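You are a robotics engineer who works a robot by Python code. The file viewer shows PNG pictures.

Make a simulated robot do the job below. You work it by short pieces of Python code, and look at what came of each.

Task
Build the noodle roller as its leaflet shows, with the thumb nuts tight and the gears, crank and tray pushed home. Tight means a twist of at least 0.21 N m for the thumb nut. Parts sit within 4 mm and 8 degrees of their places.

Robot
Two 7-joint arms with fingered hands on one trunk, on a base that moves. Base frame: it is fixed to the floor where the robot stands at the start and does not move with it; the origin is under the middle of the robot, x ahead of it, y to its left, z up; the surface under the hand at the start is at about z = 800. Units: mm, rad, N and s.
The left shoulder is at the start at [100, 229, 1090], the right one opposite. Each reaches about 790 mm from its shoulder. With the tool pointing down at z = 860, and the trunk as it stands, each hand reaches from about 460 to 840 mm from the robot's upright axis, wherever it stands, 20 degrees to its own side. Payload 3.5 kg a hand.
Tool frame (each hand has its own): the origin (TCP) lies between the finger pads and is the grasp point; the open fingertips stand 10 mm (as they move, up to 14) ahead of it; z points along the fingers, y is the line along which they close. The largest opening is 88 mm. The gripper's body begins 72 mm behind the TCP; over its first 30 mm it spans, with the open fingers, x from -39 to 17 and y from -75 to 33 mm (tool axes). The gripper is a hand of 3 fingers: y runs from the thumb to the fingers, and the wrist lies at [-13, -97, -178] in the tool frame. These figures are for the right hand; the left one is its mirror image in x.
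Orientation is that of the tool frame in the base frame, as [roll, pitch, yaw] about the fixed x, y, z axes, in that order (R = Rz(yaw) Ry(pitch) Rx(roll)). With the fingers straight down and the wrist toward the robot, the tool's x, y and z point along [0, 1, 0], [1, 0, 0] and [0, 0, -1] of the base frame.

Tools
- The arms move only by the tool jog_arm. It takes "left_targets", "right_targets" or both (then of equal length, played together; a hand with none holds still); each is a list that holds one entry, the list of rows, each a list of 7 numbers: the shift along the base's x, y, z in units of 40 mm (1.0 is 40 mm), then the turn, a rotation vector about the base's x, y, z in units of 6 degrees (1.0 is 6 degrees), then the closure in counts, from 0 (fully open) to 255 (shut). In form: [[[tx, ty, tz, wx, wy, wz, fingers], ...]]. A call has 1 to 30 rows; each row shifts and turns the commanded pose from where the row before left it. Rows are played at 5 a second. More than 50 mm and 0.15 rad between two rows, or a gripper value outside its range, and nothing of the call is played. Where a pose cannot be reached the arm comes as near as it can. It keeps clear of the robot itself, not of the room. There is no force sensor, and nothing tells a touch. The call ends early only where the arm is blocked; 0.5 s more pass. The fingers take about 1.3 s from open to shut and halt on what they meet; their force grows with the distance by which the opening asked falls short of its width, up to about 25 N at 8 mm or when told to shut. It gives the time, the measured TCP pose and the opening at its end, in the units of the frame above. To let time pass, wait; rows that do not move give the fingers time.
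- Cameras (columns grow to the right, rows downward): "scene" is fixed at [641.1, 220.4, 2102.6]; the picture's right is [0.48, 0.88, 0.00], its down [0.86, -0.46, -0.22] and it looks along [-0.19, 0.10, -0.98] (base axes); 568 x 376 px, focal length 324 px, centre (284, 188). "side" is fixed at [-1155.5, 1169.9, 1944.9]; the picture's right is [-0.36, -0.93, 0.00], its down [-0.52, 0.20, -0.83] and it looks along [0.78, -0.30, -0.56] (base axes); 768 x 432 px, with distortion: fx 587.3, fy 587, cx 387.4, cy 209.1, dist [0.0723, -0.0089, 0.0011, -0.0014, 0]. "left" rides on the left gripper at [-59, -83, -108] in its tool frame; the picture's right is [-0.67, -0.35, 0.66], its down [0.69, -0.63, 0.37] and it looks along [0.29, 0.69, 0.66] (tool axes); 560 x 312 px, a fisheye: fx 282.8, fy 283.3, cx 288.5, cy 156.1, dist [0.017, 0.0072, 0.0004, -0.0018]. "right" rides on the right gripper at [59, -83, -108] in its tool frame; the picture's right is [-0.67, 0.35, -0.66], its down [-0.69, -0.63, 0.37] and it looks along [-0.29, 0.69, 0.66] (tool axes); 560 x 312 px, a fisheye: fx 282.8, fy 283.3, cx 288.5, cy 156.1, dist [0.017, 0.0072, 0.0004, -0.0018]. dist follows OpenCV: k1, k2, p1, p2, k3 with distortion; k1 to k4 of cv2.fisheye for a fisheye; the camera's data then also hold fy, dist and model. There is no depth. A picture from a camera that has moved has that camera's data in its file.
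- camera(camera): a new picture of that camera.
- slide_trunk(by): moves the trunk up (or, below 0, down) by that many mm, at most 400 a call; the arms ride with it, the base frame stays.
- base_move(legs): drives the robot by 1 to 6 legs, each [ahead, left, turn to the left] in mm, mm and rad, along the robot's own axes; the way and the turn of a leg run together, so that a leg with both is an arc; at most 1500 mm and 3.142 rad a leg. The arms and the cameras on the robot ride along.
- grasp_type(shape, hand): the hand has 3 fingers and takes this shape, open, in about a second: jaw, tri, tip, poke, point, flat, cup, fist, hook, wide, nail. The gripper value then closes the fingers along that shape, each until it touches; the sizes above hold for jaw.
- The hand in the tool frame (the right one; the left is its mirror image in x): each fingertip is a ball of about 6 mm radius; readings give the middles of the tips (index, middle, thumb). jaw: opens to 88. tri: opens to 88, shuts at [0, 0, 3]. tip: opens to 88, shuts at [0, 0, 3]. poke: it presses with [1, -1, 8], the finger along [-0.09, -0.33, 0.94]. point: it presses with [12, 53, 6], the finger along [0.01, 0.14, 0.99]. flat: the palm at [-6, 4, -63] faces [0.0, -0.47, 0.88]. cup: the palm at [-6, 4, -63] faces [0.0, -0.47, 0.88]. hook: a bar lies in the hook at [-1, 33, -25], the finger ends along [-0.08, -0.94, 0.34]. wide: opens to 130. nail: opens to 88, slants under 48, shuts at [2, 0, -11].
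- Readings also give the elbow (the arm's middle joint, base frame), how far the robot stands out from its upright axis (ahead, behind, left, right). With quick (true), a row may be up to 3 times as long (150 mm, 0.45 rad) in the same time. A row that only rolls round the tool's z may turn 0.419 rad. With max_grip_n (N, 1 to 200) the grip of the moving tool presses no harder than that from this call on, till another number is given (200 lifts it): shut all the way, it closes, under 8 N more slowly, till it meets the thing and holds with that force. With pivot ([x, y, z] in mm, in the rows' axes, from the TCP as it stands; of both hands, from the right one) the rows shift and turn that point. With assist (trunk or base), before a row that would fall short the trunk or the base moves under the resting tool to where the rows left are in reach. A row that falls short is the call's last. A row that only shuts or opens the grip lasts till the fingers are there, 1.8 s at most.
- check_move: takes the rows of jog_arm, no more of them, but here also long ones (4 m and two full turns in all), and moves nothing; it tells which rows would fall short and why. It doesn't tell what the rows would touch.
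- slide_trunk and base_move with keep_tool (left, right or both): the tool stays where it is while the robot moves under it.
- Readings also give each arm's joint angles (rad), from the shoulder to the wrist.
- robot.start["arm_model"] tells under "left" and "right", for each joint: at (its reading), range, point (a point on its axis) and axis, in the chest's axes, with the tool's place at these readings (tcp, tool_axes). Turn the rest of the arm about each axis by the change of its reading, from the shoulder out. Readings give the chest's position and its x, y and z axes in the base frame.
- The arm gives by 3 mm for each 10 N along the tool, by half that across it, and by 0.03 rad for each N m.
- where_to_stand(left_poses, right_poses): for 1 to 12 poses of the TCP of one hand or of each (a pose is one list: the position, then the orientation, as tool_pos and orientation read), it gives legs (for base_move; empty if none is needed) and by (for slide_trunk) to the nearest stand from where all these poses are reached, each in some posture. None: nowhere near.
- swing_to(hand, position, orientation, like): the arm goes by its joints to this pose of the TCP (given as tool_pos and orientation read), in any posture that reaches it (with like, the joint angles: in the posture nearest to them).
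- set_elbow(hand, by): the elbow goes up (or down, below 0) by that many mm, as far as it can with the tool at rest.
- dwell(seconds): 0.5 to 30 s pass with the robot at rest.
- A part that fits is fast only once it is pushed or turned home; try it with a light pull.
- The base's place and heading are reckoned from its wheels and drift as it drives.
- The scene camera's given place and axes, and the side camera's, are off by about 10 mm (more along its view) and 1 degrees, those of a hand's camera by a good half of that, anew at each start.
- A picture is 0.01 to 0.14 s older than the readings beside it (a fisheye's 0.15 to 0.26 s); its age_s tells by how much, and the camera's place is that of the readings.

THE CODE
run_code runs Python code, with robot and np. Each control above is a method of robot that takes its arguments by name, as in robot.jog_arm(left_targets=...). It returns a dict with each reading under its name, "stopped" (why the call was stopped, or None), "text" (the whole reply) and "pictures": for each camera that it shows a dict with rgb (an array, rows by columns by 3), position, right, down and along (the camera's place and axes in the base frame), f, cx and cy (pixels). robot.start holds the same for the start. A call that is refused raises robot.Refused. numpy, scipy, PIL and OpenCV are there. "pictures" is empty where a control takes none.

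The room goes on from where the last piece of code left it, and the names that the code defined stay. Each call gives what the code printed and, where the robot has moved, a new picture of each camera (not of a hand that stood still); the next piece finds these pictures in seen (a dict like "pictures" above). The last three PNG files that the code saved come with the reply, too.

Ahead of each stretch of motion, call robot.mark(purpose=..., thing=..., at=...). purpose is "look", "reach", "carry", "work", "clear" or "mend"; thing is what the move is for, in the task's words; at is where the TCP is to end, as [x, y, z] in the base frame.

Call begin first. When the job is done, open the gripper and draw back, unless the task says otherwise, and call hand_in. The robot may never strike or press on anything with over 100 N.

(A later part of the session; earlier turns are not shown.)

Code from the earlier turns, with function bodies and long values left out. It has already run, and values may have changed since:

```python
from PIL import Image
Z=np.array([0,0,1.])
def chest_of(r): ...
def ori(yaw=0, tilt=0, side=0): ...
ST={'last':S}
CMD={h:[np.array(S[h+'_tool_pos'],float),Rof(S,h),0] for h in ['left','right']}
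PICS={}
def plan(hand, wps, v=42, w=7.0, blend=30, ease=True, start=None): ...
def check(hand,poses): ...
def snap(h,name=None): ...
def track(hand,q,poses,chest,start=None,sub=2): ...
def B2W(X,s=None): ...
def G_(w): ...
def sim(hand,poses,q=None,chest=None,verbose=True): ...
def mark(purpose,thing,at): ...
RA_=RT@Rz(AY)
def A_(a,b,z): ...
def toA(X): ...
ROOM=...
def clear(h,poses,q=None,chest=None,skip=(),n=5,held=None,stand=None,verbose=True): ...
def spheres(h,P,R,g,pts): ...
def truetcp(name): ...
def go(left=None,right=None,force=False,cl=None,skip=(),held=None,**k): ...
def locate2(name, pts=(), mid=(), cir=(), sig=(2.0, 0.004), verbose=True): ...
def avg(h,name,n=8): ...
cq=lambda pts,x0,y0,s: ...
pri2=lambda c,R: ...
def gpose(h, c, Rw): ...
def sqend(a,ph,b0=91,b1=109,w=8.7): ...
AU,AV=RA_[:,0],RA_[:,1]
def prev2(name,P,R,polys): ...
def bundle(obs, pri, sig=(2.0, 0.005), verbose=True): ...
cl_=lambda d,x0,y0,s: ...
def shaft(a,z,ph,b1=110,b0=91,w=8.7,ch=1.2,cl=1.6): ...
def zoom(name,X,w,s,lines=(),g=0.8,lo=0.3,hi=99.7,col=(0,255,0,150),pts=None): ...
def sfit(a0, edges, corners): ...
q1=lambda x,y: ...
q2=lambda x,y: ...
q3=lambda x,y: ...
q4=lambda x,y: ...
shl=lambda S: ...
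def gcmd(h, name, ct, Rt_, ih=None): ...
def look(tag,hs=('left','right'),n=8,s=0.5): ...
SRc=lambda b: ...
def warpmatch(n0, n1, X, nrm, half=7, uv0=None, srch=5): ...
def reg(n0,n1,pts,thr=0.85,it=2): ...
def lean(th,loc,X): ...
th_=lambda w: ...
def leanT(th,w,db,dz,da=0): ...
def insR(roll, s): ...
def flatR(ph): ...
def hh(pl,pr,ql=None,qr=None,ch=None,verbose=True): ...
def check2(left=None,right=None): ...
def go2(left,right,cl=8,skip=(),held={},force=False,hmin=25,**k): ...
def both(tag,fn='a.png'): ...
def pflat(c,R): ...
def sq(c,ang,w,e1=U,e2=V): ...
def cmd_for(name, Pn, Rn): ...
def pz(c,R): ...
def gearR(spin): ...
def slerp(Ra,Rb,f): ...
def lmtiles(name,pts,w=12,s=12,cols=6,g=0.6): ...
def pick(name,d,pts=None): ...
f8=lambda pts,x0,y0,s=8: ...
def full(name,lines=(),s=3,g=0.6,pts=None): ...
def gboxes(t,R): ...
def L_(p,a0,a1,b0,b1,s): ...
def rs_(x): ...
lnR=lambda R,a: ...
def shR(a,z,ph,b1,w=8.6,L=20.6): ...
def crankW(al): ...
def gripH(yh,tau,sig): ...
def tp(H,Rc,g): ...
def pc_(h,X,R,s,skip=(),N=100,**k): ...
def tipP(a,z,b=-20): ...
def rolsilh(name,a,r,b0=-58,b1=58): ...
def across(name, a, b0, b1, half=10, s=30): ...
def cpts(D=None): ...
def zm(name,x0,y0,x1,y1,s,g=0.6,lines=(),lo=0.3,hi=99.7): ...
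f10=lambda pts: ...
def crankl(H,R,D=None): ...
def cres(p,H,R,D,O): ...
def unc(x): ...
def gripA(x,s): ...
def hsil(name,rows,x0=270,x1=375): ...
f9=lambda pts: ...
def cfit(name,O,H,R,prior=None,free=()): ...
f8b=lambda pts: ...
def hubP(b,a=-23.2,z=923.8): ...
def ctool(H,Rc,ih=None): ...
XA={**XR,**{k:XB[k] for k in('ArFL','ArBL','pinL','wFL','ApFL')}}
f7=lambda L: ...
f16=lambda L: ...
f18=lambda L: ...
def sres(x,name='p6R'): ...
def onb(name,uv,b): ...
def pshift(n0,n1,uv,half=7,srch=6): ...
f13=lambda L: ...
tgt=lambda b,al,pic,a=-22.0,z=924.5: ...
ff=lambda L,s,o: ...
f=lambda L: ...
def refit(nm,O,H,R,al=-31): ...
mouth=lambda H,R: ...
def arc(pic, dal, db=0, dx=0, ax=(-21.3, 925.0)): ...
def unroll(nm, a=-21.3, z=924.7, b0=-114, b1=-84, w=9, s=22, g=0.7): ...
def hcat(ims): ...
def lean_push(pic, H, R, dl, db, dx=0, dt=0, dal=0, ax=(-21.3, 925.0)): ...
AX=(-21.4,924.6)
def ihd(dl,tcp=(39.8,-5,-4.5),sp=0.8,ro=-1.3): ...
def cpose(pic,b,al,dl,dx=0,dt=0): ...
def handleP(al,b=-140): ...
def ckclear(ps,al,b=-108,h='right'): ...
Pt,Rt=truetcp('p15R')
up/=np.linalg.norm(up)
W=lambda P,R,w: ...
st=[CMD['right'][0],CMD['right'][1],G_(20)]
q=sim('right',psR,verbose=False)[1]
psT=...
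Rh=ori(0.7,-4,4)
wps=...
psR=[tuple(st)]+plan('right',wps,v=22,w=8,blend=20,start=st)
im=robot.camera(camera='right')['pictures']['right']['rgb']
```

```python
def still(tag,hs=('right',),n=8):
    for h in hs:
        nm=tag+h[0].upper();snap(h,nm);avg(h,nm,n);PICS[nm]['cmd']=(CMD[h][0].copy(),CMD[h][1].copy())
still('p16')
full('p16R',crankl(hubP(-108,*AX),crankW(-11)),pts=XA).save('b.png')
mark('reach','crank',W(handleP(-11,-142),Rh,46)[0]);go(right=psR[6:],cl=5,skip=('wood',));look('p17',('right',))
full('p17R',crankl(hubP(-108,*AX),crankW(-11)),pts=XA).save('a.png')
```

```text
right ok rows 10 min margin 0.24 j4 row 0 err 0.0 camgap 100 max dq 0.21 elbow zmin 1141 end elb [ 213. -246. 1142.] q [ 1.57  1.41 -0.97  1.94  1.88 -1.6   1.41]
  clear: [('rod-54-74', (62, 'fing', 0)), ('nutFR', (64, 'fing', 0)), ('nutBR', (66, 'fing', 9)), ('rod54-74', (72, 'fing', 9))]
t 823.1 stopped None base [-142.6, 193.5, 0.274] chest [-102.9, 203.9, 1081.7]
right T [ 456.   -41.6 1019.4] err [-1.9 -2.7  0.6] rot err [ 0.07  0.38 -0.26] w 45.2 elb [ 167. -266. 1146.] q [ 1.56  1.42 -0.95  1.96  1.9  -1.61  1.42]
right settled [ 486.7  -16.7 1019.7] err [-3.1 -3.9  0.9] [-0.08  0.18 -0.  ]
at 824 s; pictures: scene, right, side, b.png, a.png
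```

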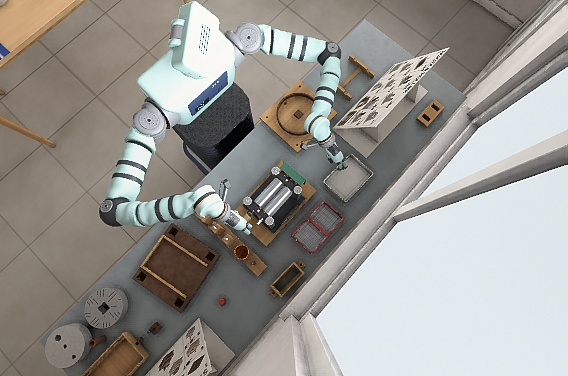

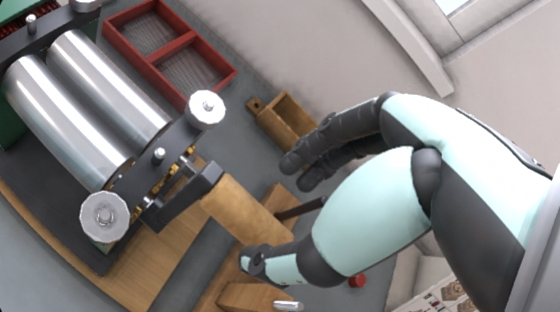

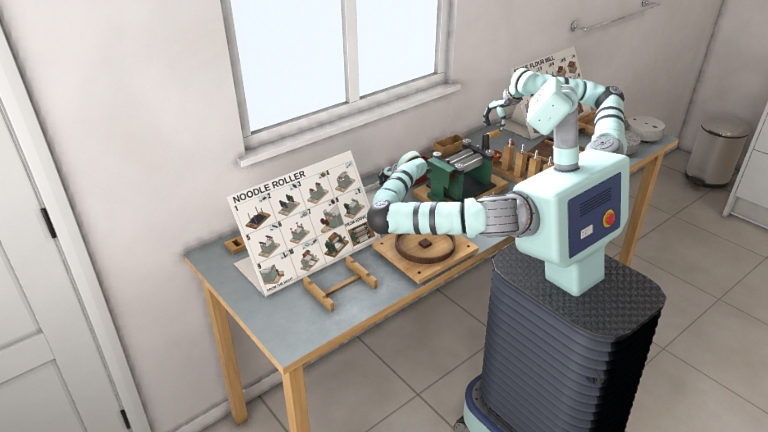

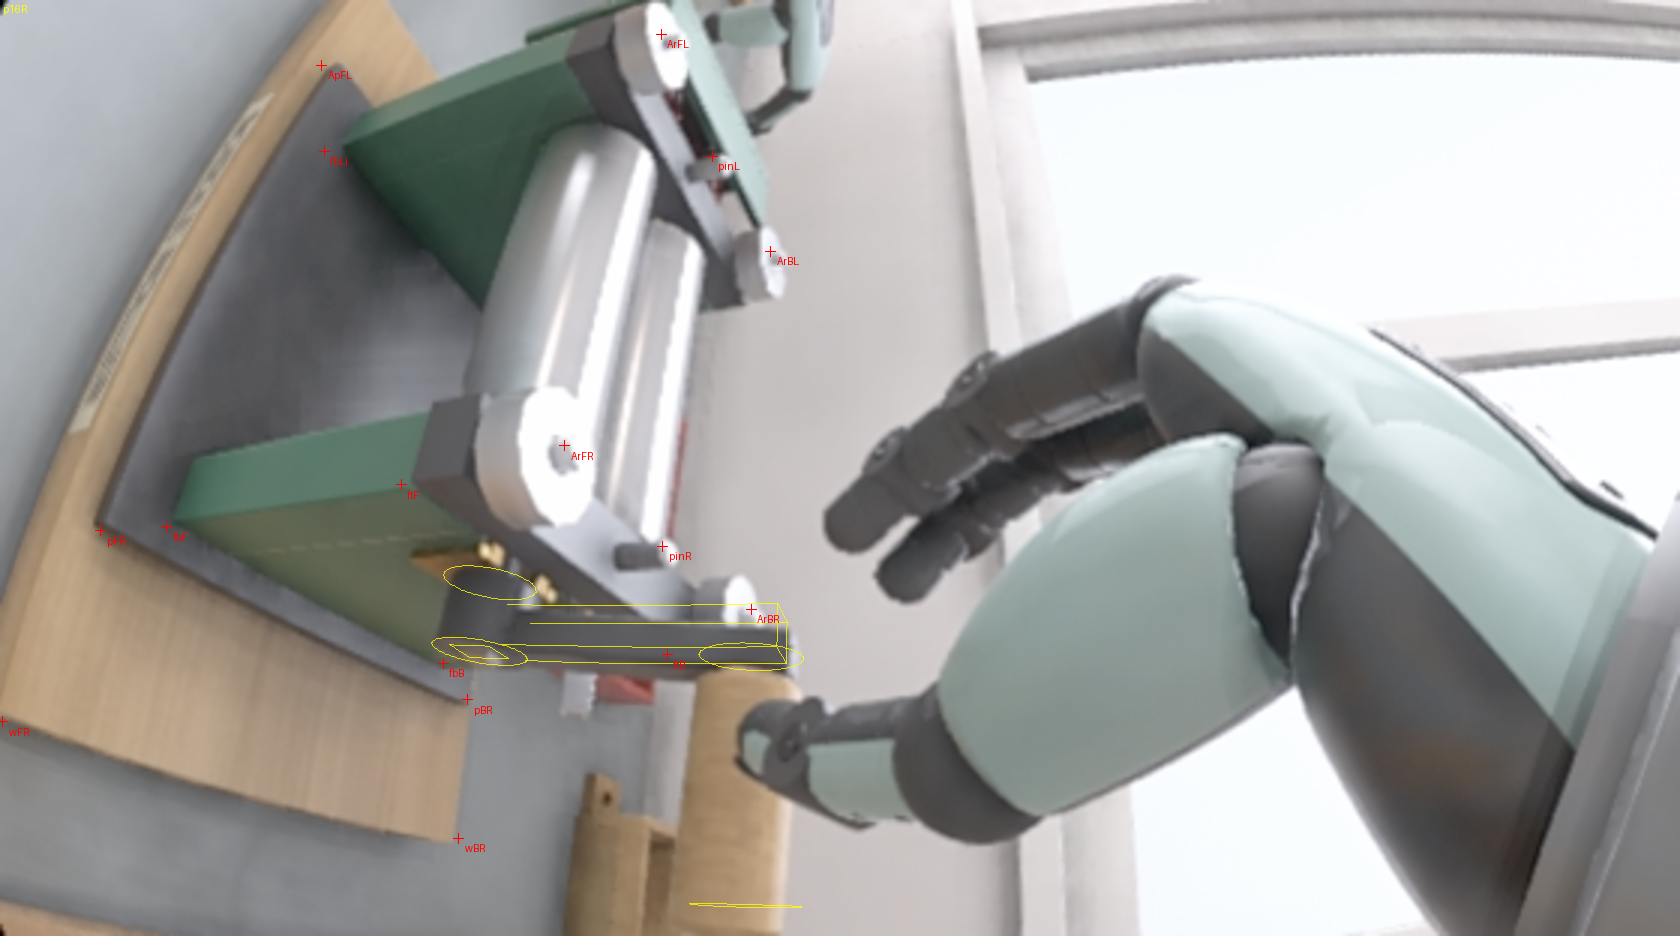

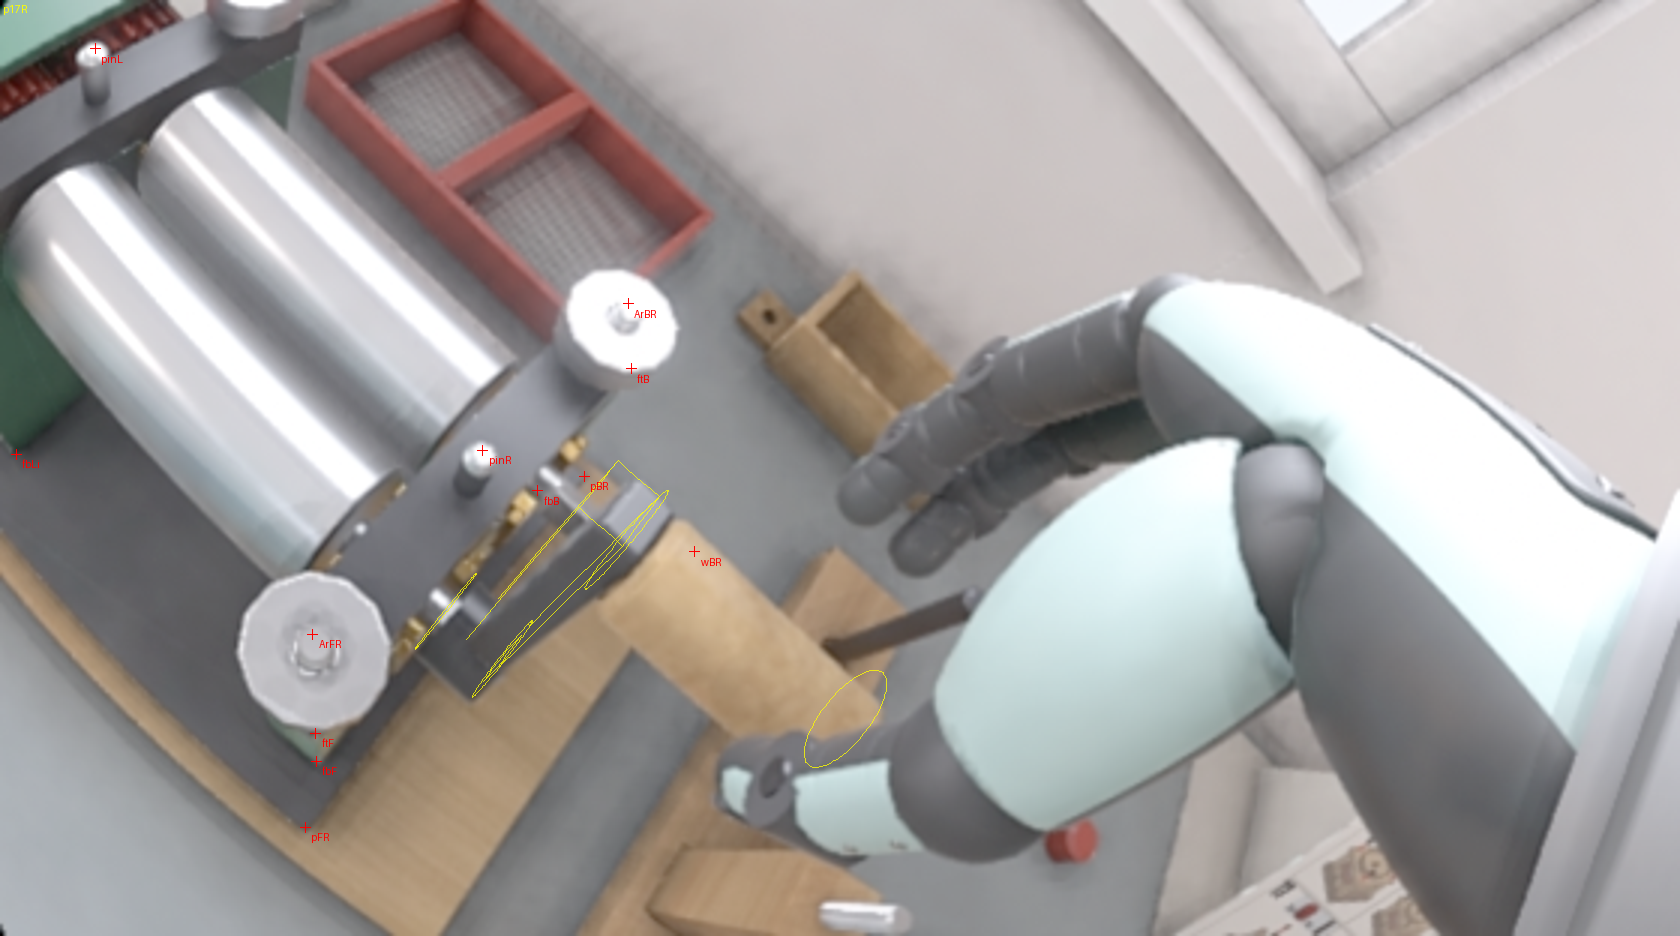

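```python
a_=lmtiles('p16R',XA);b_=lmtiles('p17R',XA);a_.save('a.png');b_.save('b.png')
lmtiles('p15R',XA).save('c.png')
```

```text
at 824 s; pictures: a.png, b.png, c.png
```

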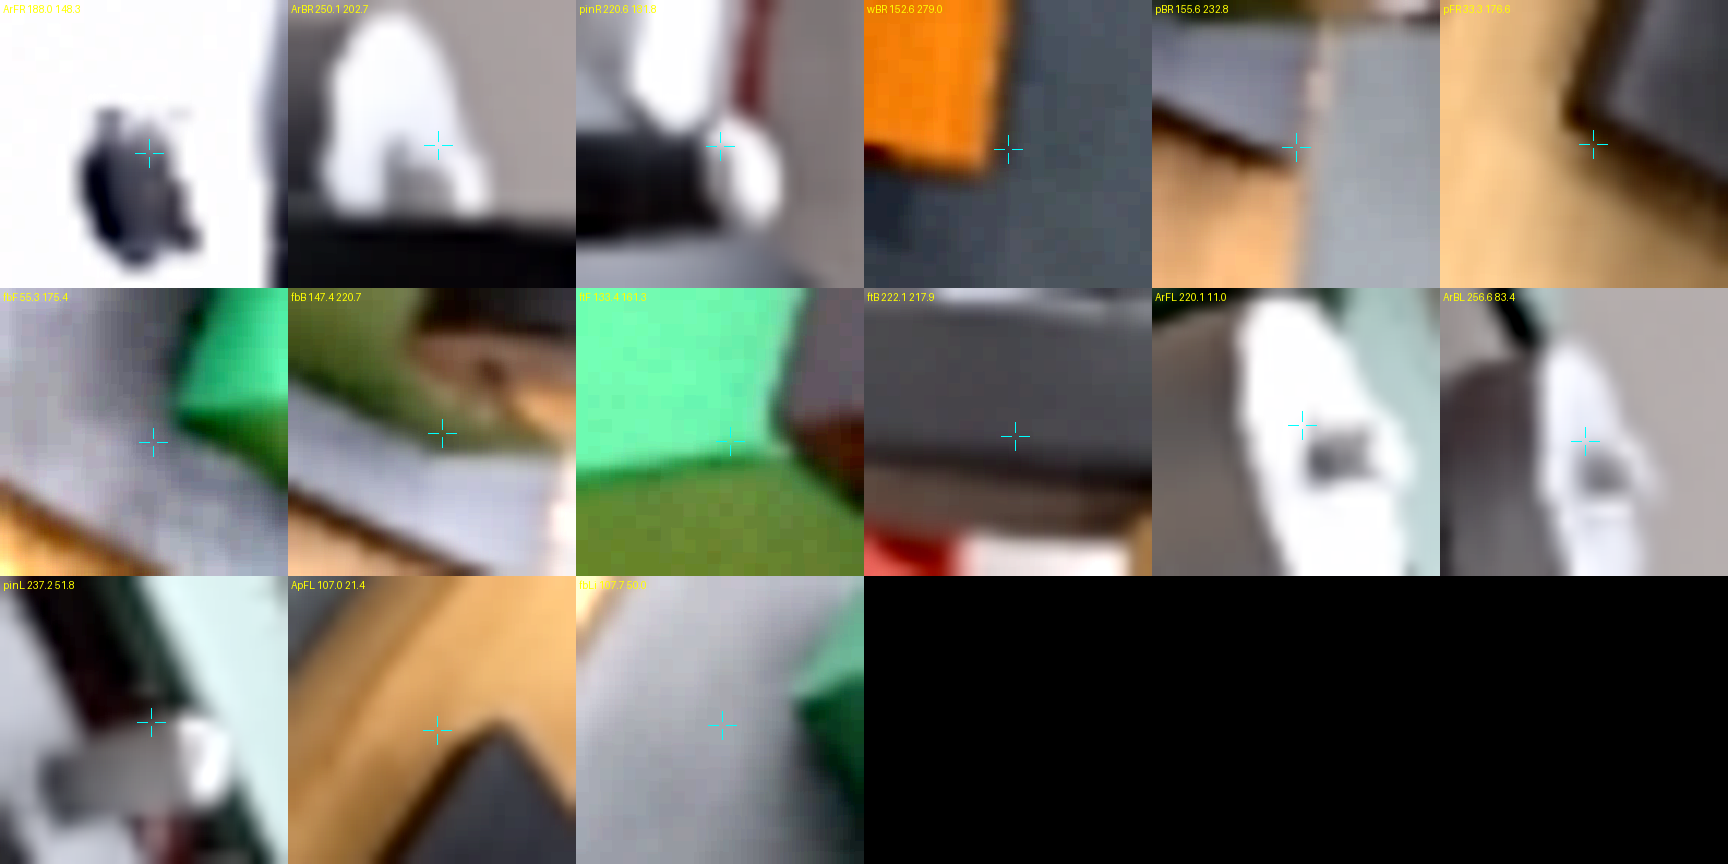

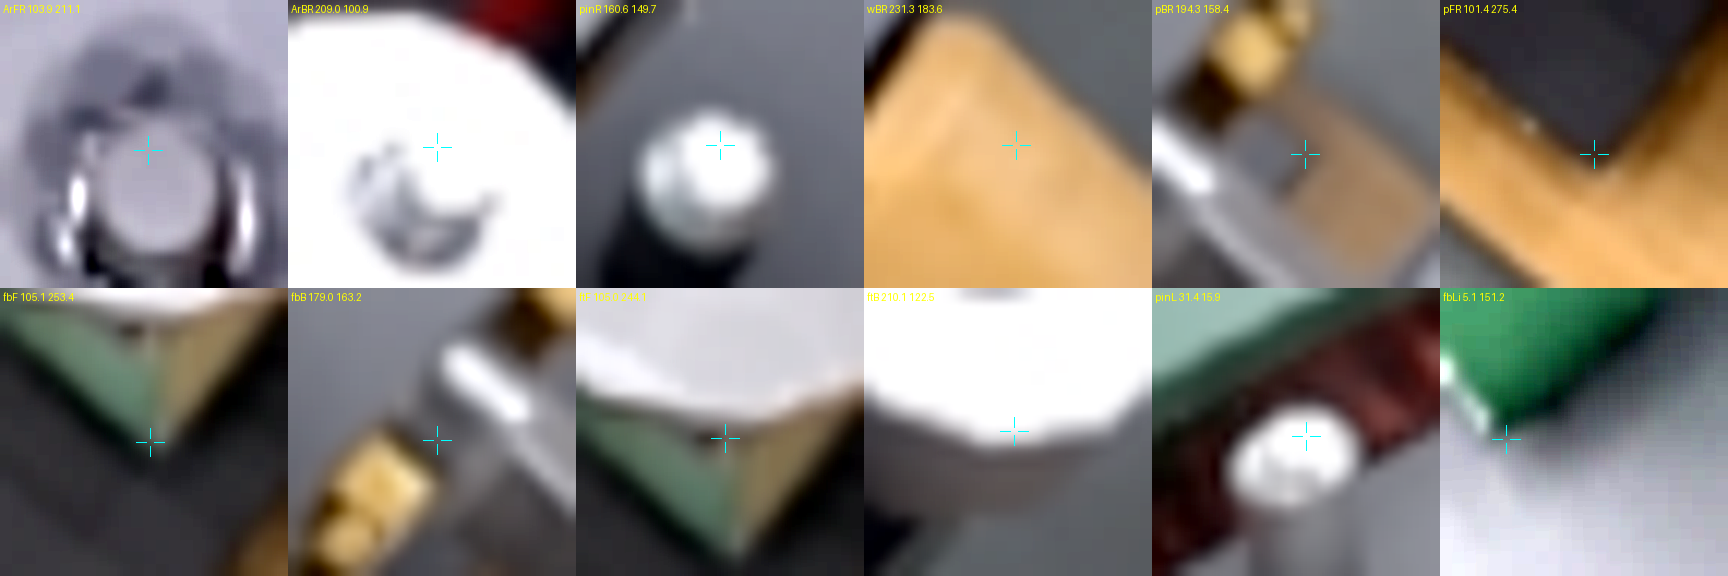

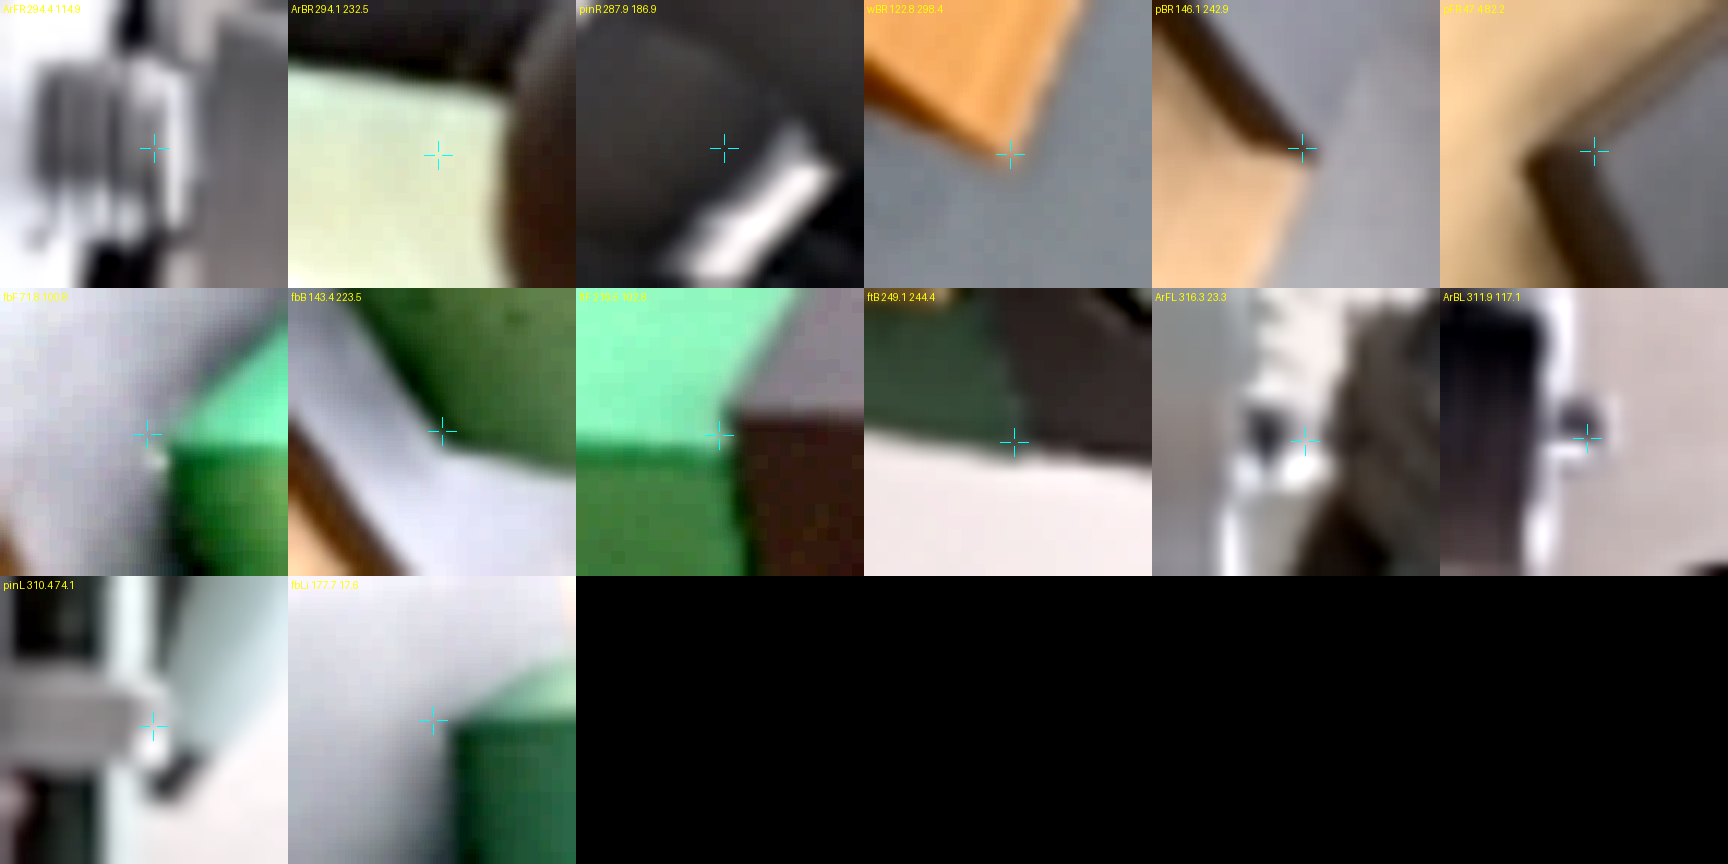

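```python
o=pick('p16R',dict(ArFR=(1.3,3.0),pinR=(2.8,2.0),wBR=(-1.9,2.2),pBR=(-0.3,1.3),pFR=(0.8,-2.7),fbF=(2.0,-2.0),fbB=(-1,1.7),ArFL=(7,2.7),ArBL=(4.3,2.6),pinL=(4.8,3),ApFL=(5.3,-0.8),fbLi=(6,-2.2)),XA)
locate2('p16R',pts=[(XA[k],o[k],1) for k in o],sig=(3.0,0.02))
o=pick('p17R',dict(ArFR=(0.7,3.6),ArBR=(0.8,2.3),pinR=(0.6,1.4),pFR=(0,1),fbF=(0.7,1.3),pinL=(0.2,1.0),fbLi=(0,-0.7)),XA)
locate2('p17R',pts=[(XA[k],o[k],1) for k in o],sig=(2.0,0.005))
print(toA(truetcp('p17R')[0]).round(1),toA(handleP(-11,-142)+Z*28).round(1))
zm('p17R',120,130,300,270,9,lines=crankl(hubP(-109,*AX),crankW(-11))).save('a.png')
zm('p16R',130,160,290,260,9,lines=crankl(hubP(-109,*AX),crankW(-11))).save('b.png')
```

```text
locate p16R [ 0.8  1.2 -1.5] [ 1.05  0.78 -1.22] [ 1.5 -0.6 -0.9  1.4  0.2 -0.8  0.   0.  -0.1 -0.  -1.1 -0.   1.  -0.7 -0.6 -0.3  0.1  1.1  0.5  0.   0.4 -0.2 -1.1  1.3]
locate p17R [1.6 1.8 0.2] [ 0.25 -0.08 -0.16] [-0.1 -0.7  0.1 -0.3  0.1  1.1  0.2  0.  -0.5 -0.2 -0.  -0.3  0.1  1.2]
[  -7.1 -141.6 1019.9] [  -8.2 -142.  1020.4]
at 824 s; pictures: a.png, b.png
```

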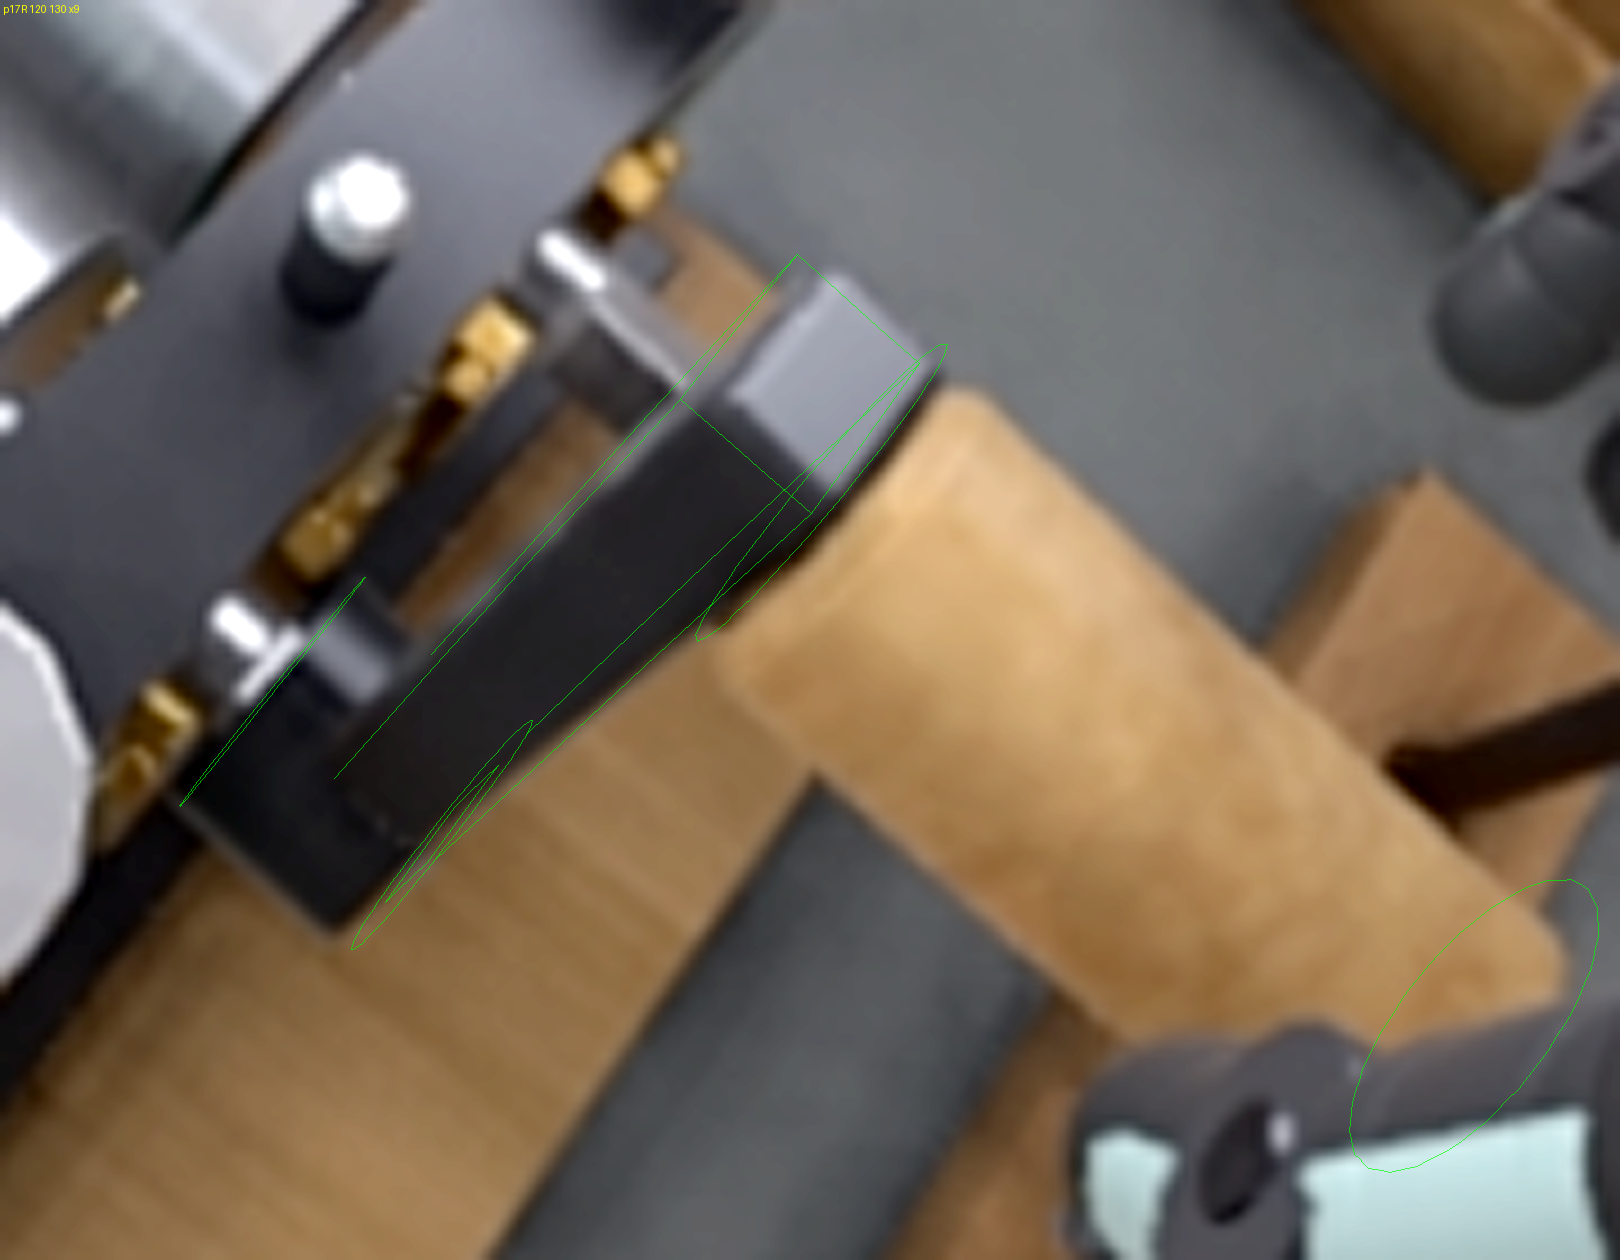

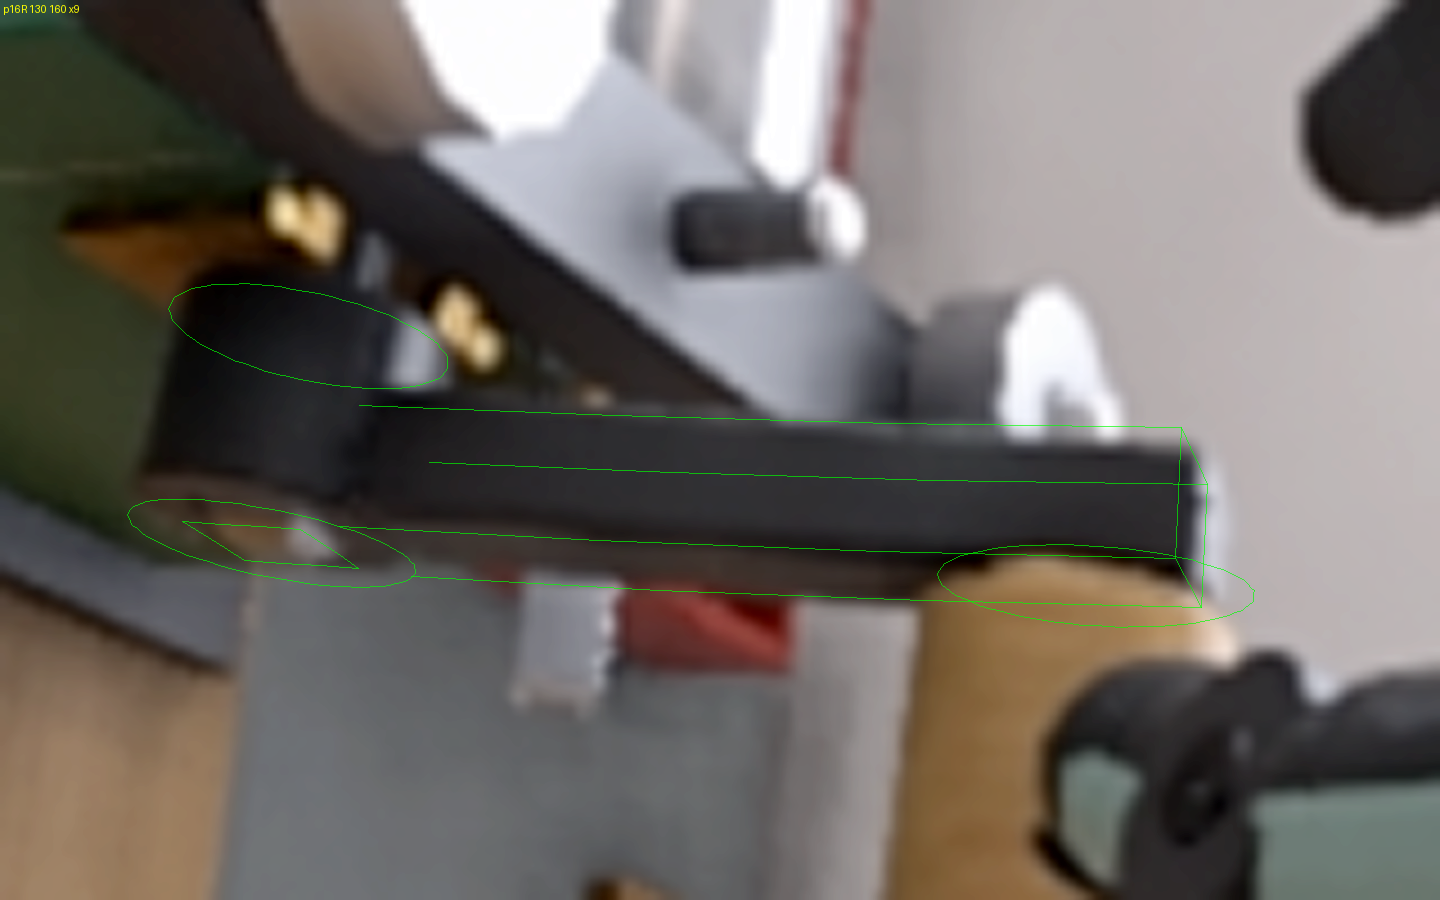

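```python
W=lambda P,R,w:(*cmd_for('p17R',P,R),G_(w))
Pg=handleP(-11,-142)-Z*1
ps1=plan('right',[W(Pg+Z*10,Rh,42),W(Pg,Rh,38)],v=12)+[W(Pg,Rh,22)]
go(right=ps1,cl=5,skip=('wood',))
mark('work','crank',W(handleP(180,-139),Rh,22)[0])
sp=np.r_[0.4,0.75,np.ones(16),0.7,0.35];fr=np.cumsum(sp)/sp.sum()
psT=[W(handleP(-11+191.5*k,-142+3*k)-Z*(1-k),Rh,22) for k in fr]
go(right=psT,cl=5);look('p18',('right',))
full('p18R',crankl(hubP(-107.5,*AX),crankW(180)),pts=XA).save('a.png')
```

```text
right ok rows 5 min margin 0.53 j4 row 3 err 0.0 camgap 100 max dq 0.03 elbow zmin 1130 end elb [ 211. -250. 1130.] q [ 1.49  1.41 -0.96  1.98  1.79 -1.54  1.43]
  clear: [('nutBR', (51, 'fing', 3)), ('nutFR', (53, 'thumb', 3)), ('pinR', (56, 'fing', 4)), ('capR', (58, 'fing', 3))]
t 826.2 stopped None base [-142.6, 193.5, 0.274] chest [-102.9, 203.8, 1081.7]
right T [452.8 -41.9 991.5] err [-4.  -2.5  1.1] rot err [-0.11  0.38  0.4 ] w 22.7 elb [ 164. -269. 1133.] q [ 1.49  1.43 -0.96  2.    1.82 -1.54  1.42]
right ok rows 20 min margin 0.17 j4 row 10 err 0.1 camgap 100 max dq 0.05 elbow zmin 1072 end elb [ 207. -256. 1072.] q [ 1.21  1.34 -1.06  2.06  1.36 -1.29  1.49]
  clear: [('wood', (11, 'fing', 19)), ('nutFR', (21, 'cam', 19)), ('postpins', (26, 'wrist', 18)), ('rod-54-74', (28, 'cam', 19))]
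t 830.7 stopped None base [-142.8, 193.5, 0.274] chest [-107.8, 204.4, 1085.5]
right T [438.3 -37.9 860.4] err [-6.  -1.8  6. ] rot err [-0.19 -0.82  0.2 ] w 19.8 elb [ 160. -275. 1076.] q [ 1.21  1.37 -1.07  2.08  1.34 -1.27  1.49]
right settled [470.3 -13.4 860.5] err [-5.8 -2.9  6.1] [-0.24 -0.91  0.14]
at 831 s; pictures: scene, right, side, a.png
```

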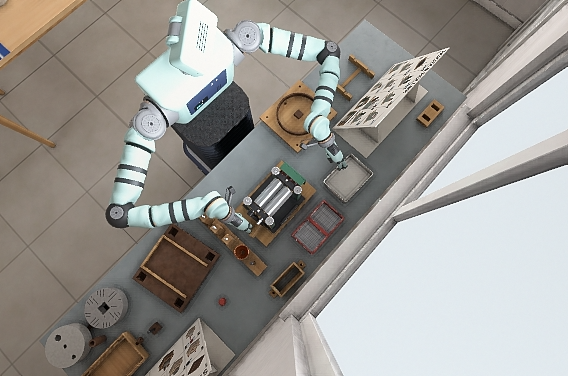

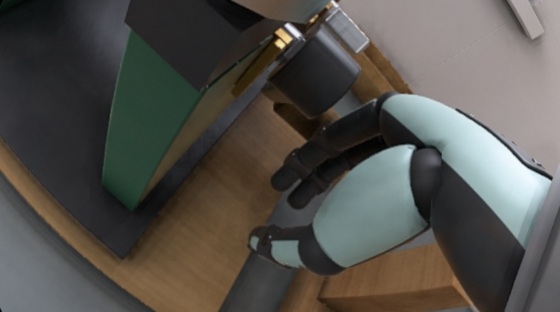

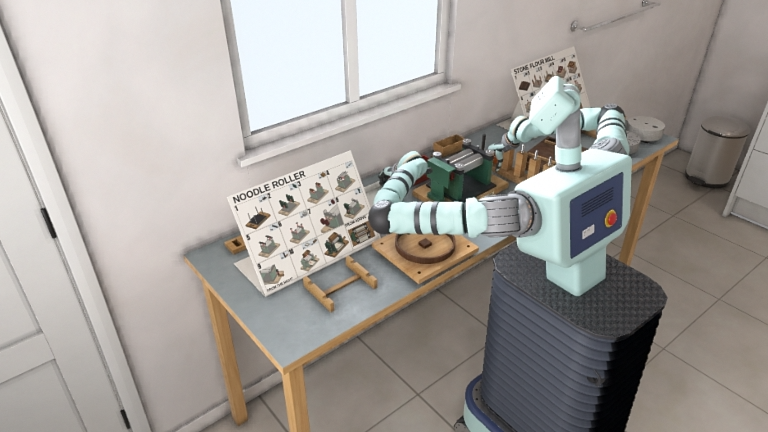

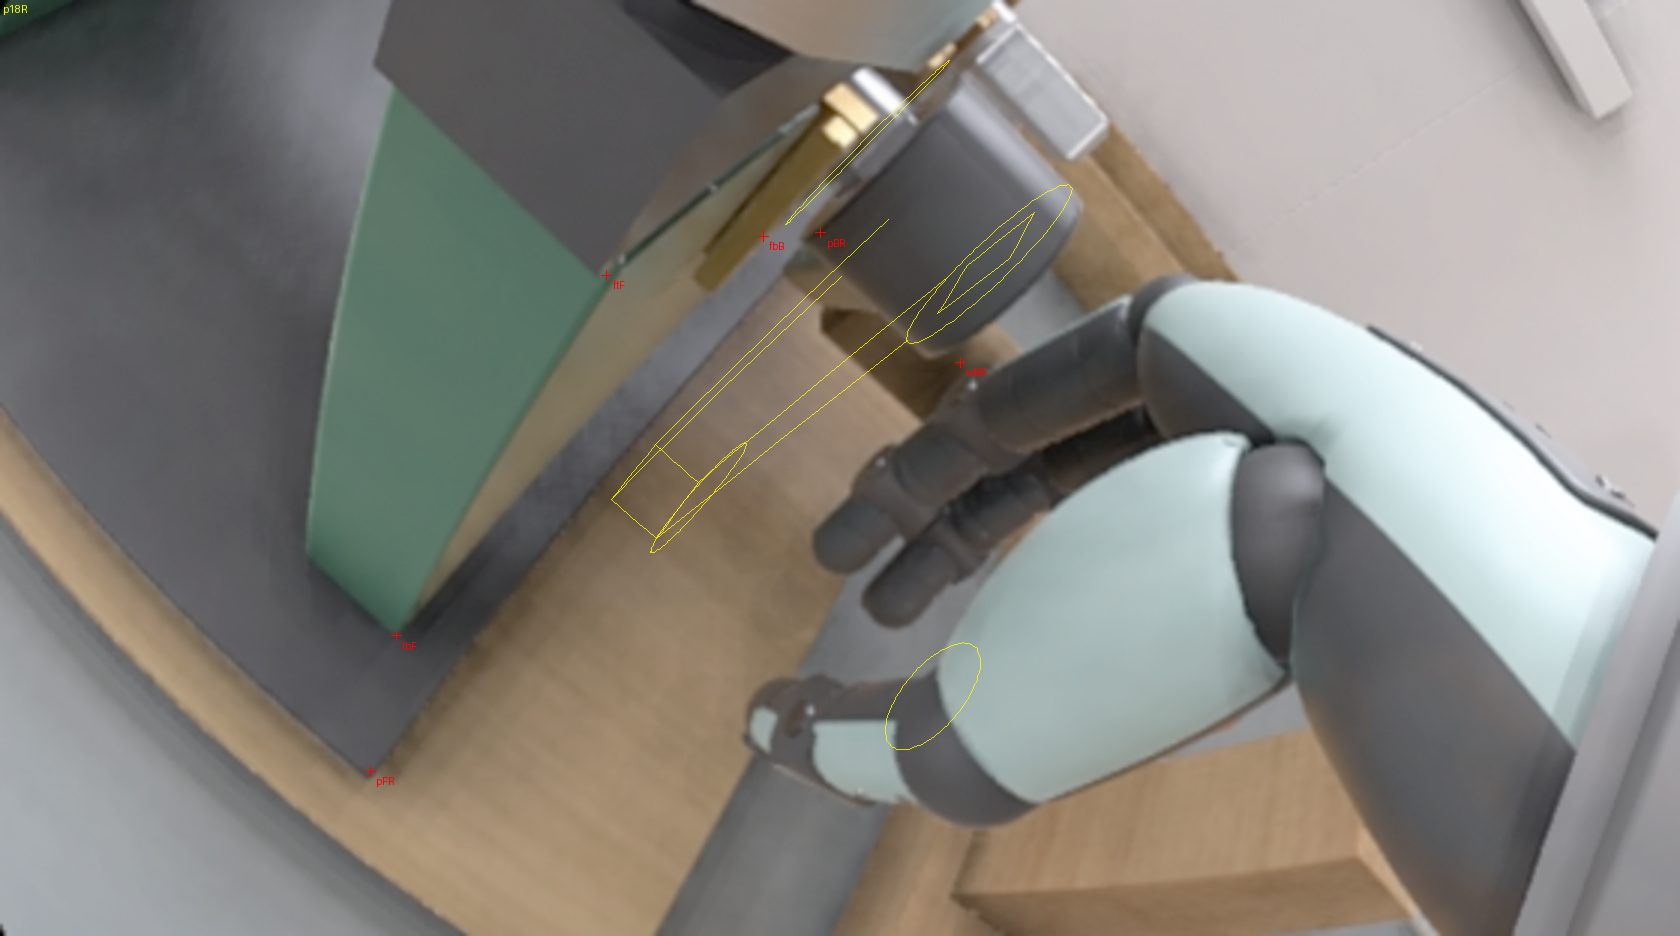

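```python
print(ST['last']['text'][:1500])
o=pick('p18R',dict(pFR=(0,1.5),fbF=(0.3,0),ftF=(0,0)),XA)
zm('p18R',220,0,420,200,7,g=0.45,lines=crankl(hubP(-109,*AX),crankW(225))).save('a.png')
r=seen
Image.fromarray(r['scene']['rgb'][170:270,190:290]).resize((1000,1000),Image.BICUBIC).save('b.png')
Image.fromarray(r['side']['rgb'][110:210,440:560]).resize((1200,1000),Image.BICUBIC).save('c.png')
```

```text
time_s: 831.2
left_tool_pos: [412.2, 522.2, 880.6]
left_orientation: [2.93, 0.001, 1.839]
left_width: 30.3
left_shape: jaw
left_fingertips: [[-4.6, 20.2, 2.9], [8.9, 21.2, 3.5], [-0.4, -22.1, 2.6]]
left_joint angles: [1.286, 0.997, -1.031, 1.838, 1.026, -1.449, 1.625]
left_elbow: [63.5, 686.7, 1029.6]
right_tool_pos: [427.4, 104.2, 860.7]
right_orientation: [-3.097, -0.072, 1.875]
right_width: 20.7
right_shape: jaw
right_fingertips: [[4.6, 17.2, 4.2], [-8.1, 16.7, 3.0], [-0.2, -18.2, 3.1]]
right_joint angles: [1.206, 1.37, -1.066, 2.084, 1.339, -1.269, 1.497]
right_elbow: [239.1, -208.2, 1081.4]
trunk travel left (down, up): [-165.0, 289.0]
robot x, y, heading: [-142.7, 193.5, 0.274]
stands out: [670.0, 254.0, 486.0, 558.0]
chest position: [-108.0, 204.1, 1085.5]
chest axes: [[0.94, 0.263, -0.2172], [-0.2695, 0.963, -0.0002], [0.2091, 0.0587, 0.9761]]
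at 831 s; pictures: a.png, b.png, c.png
```

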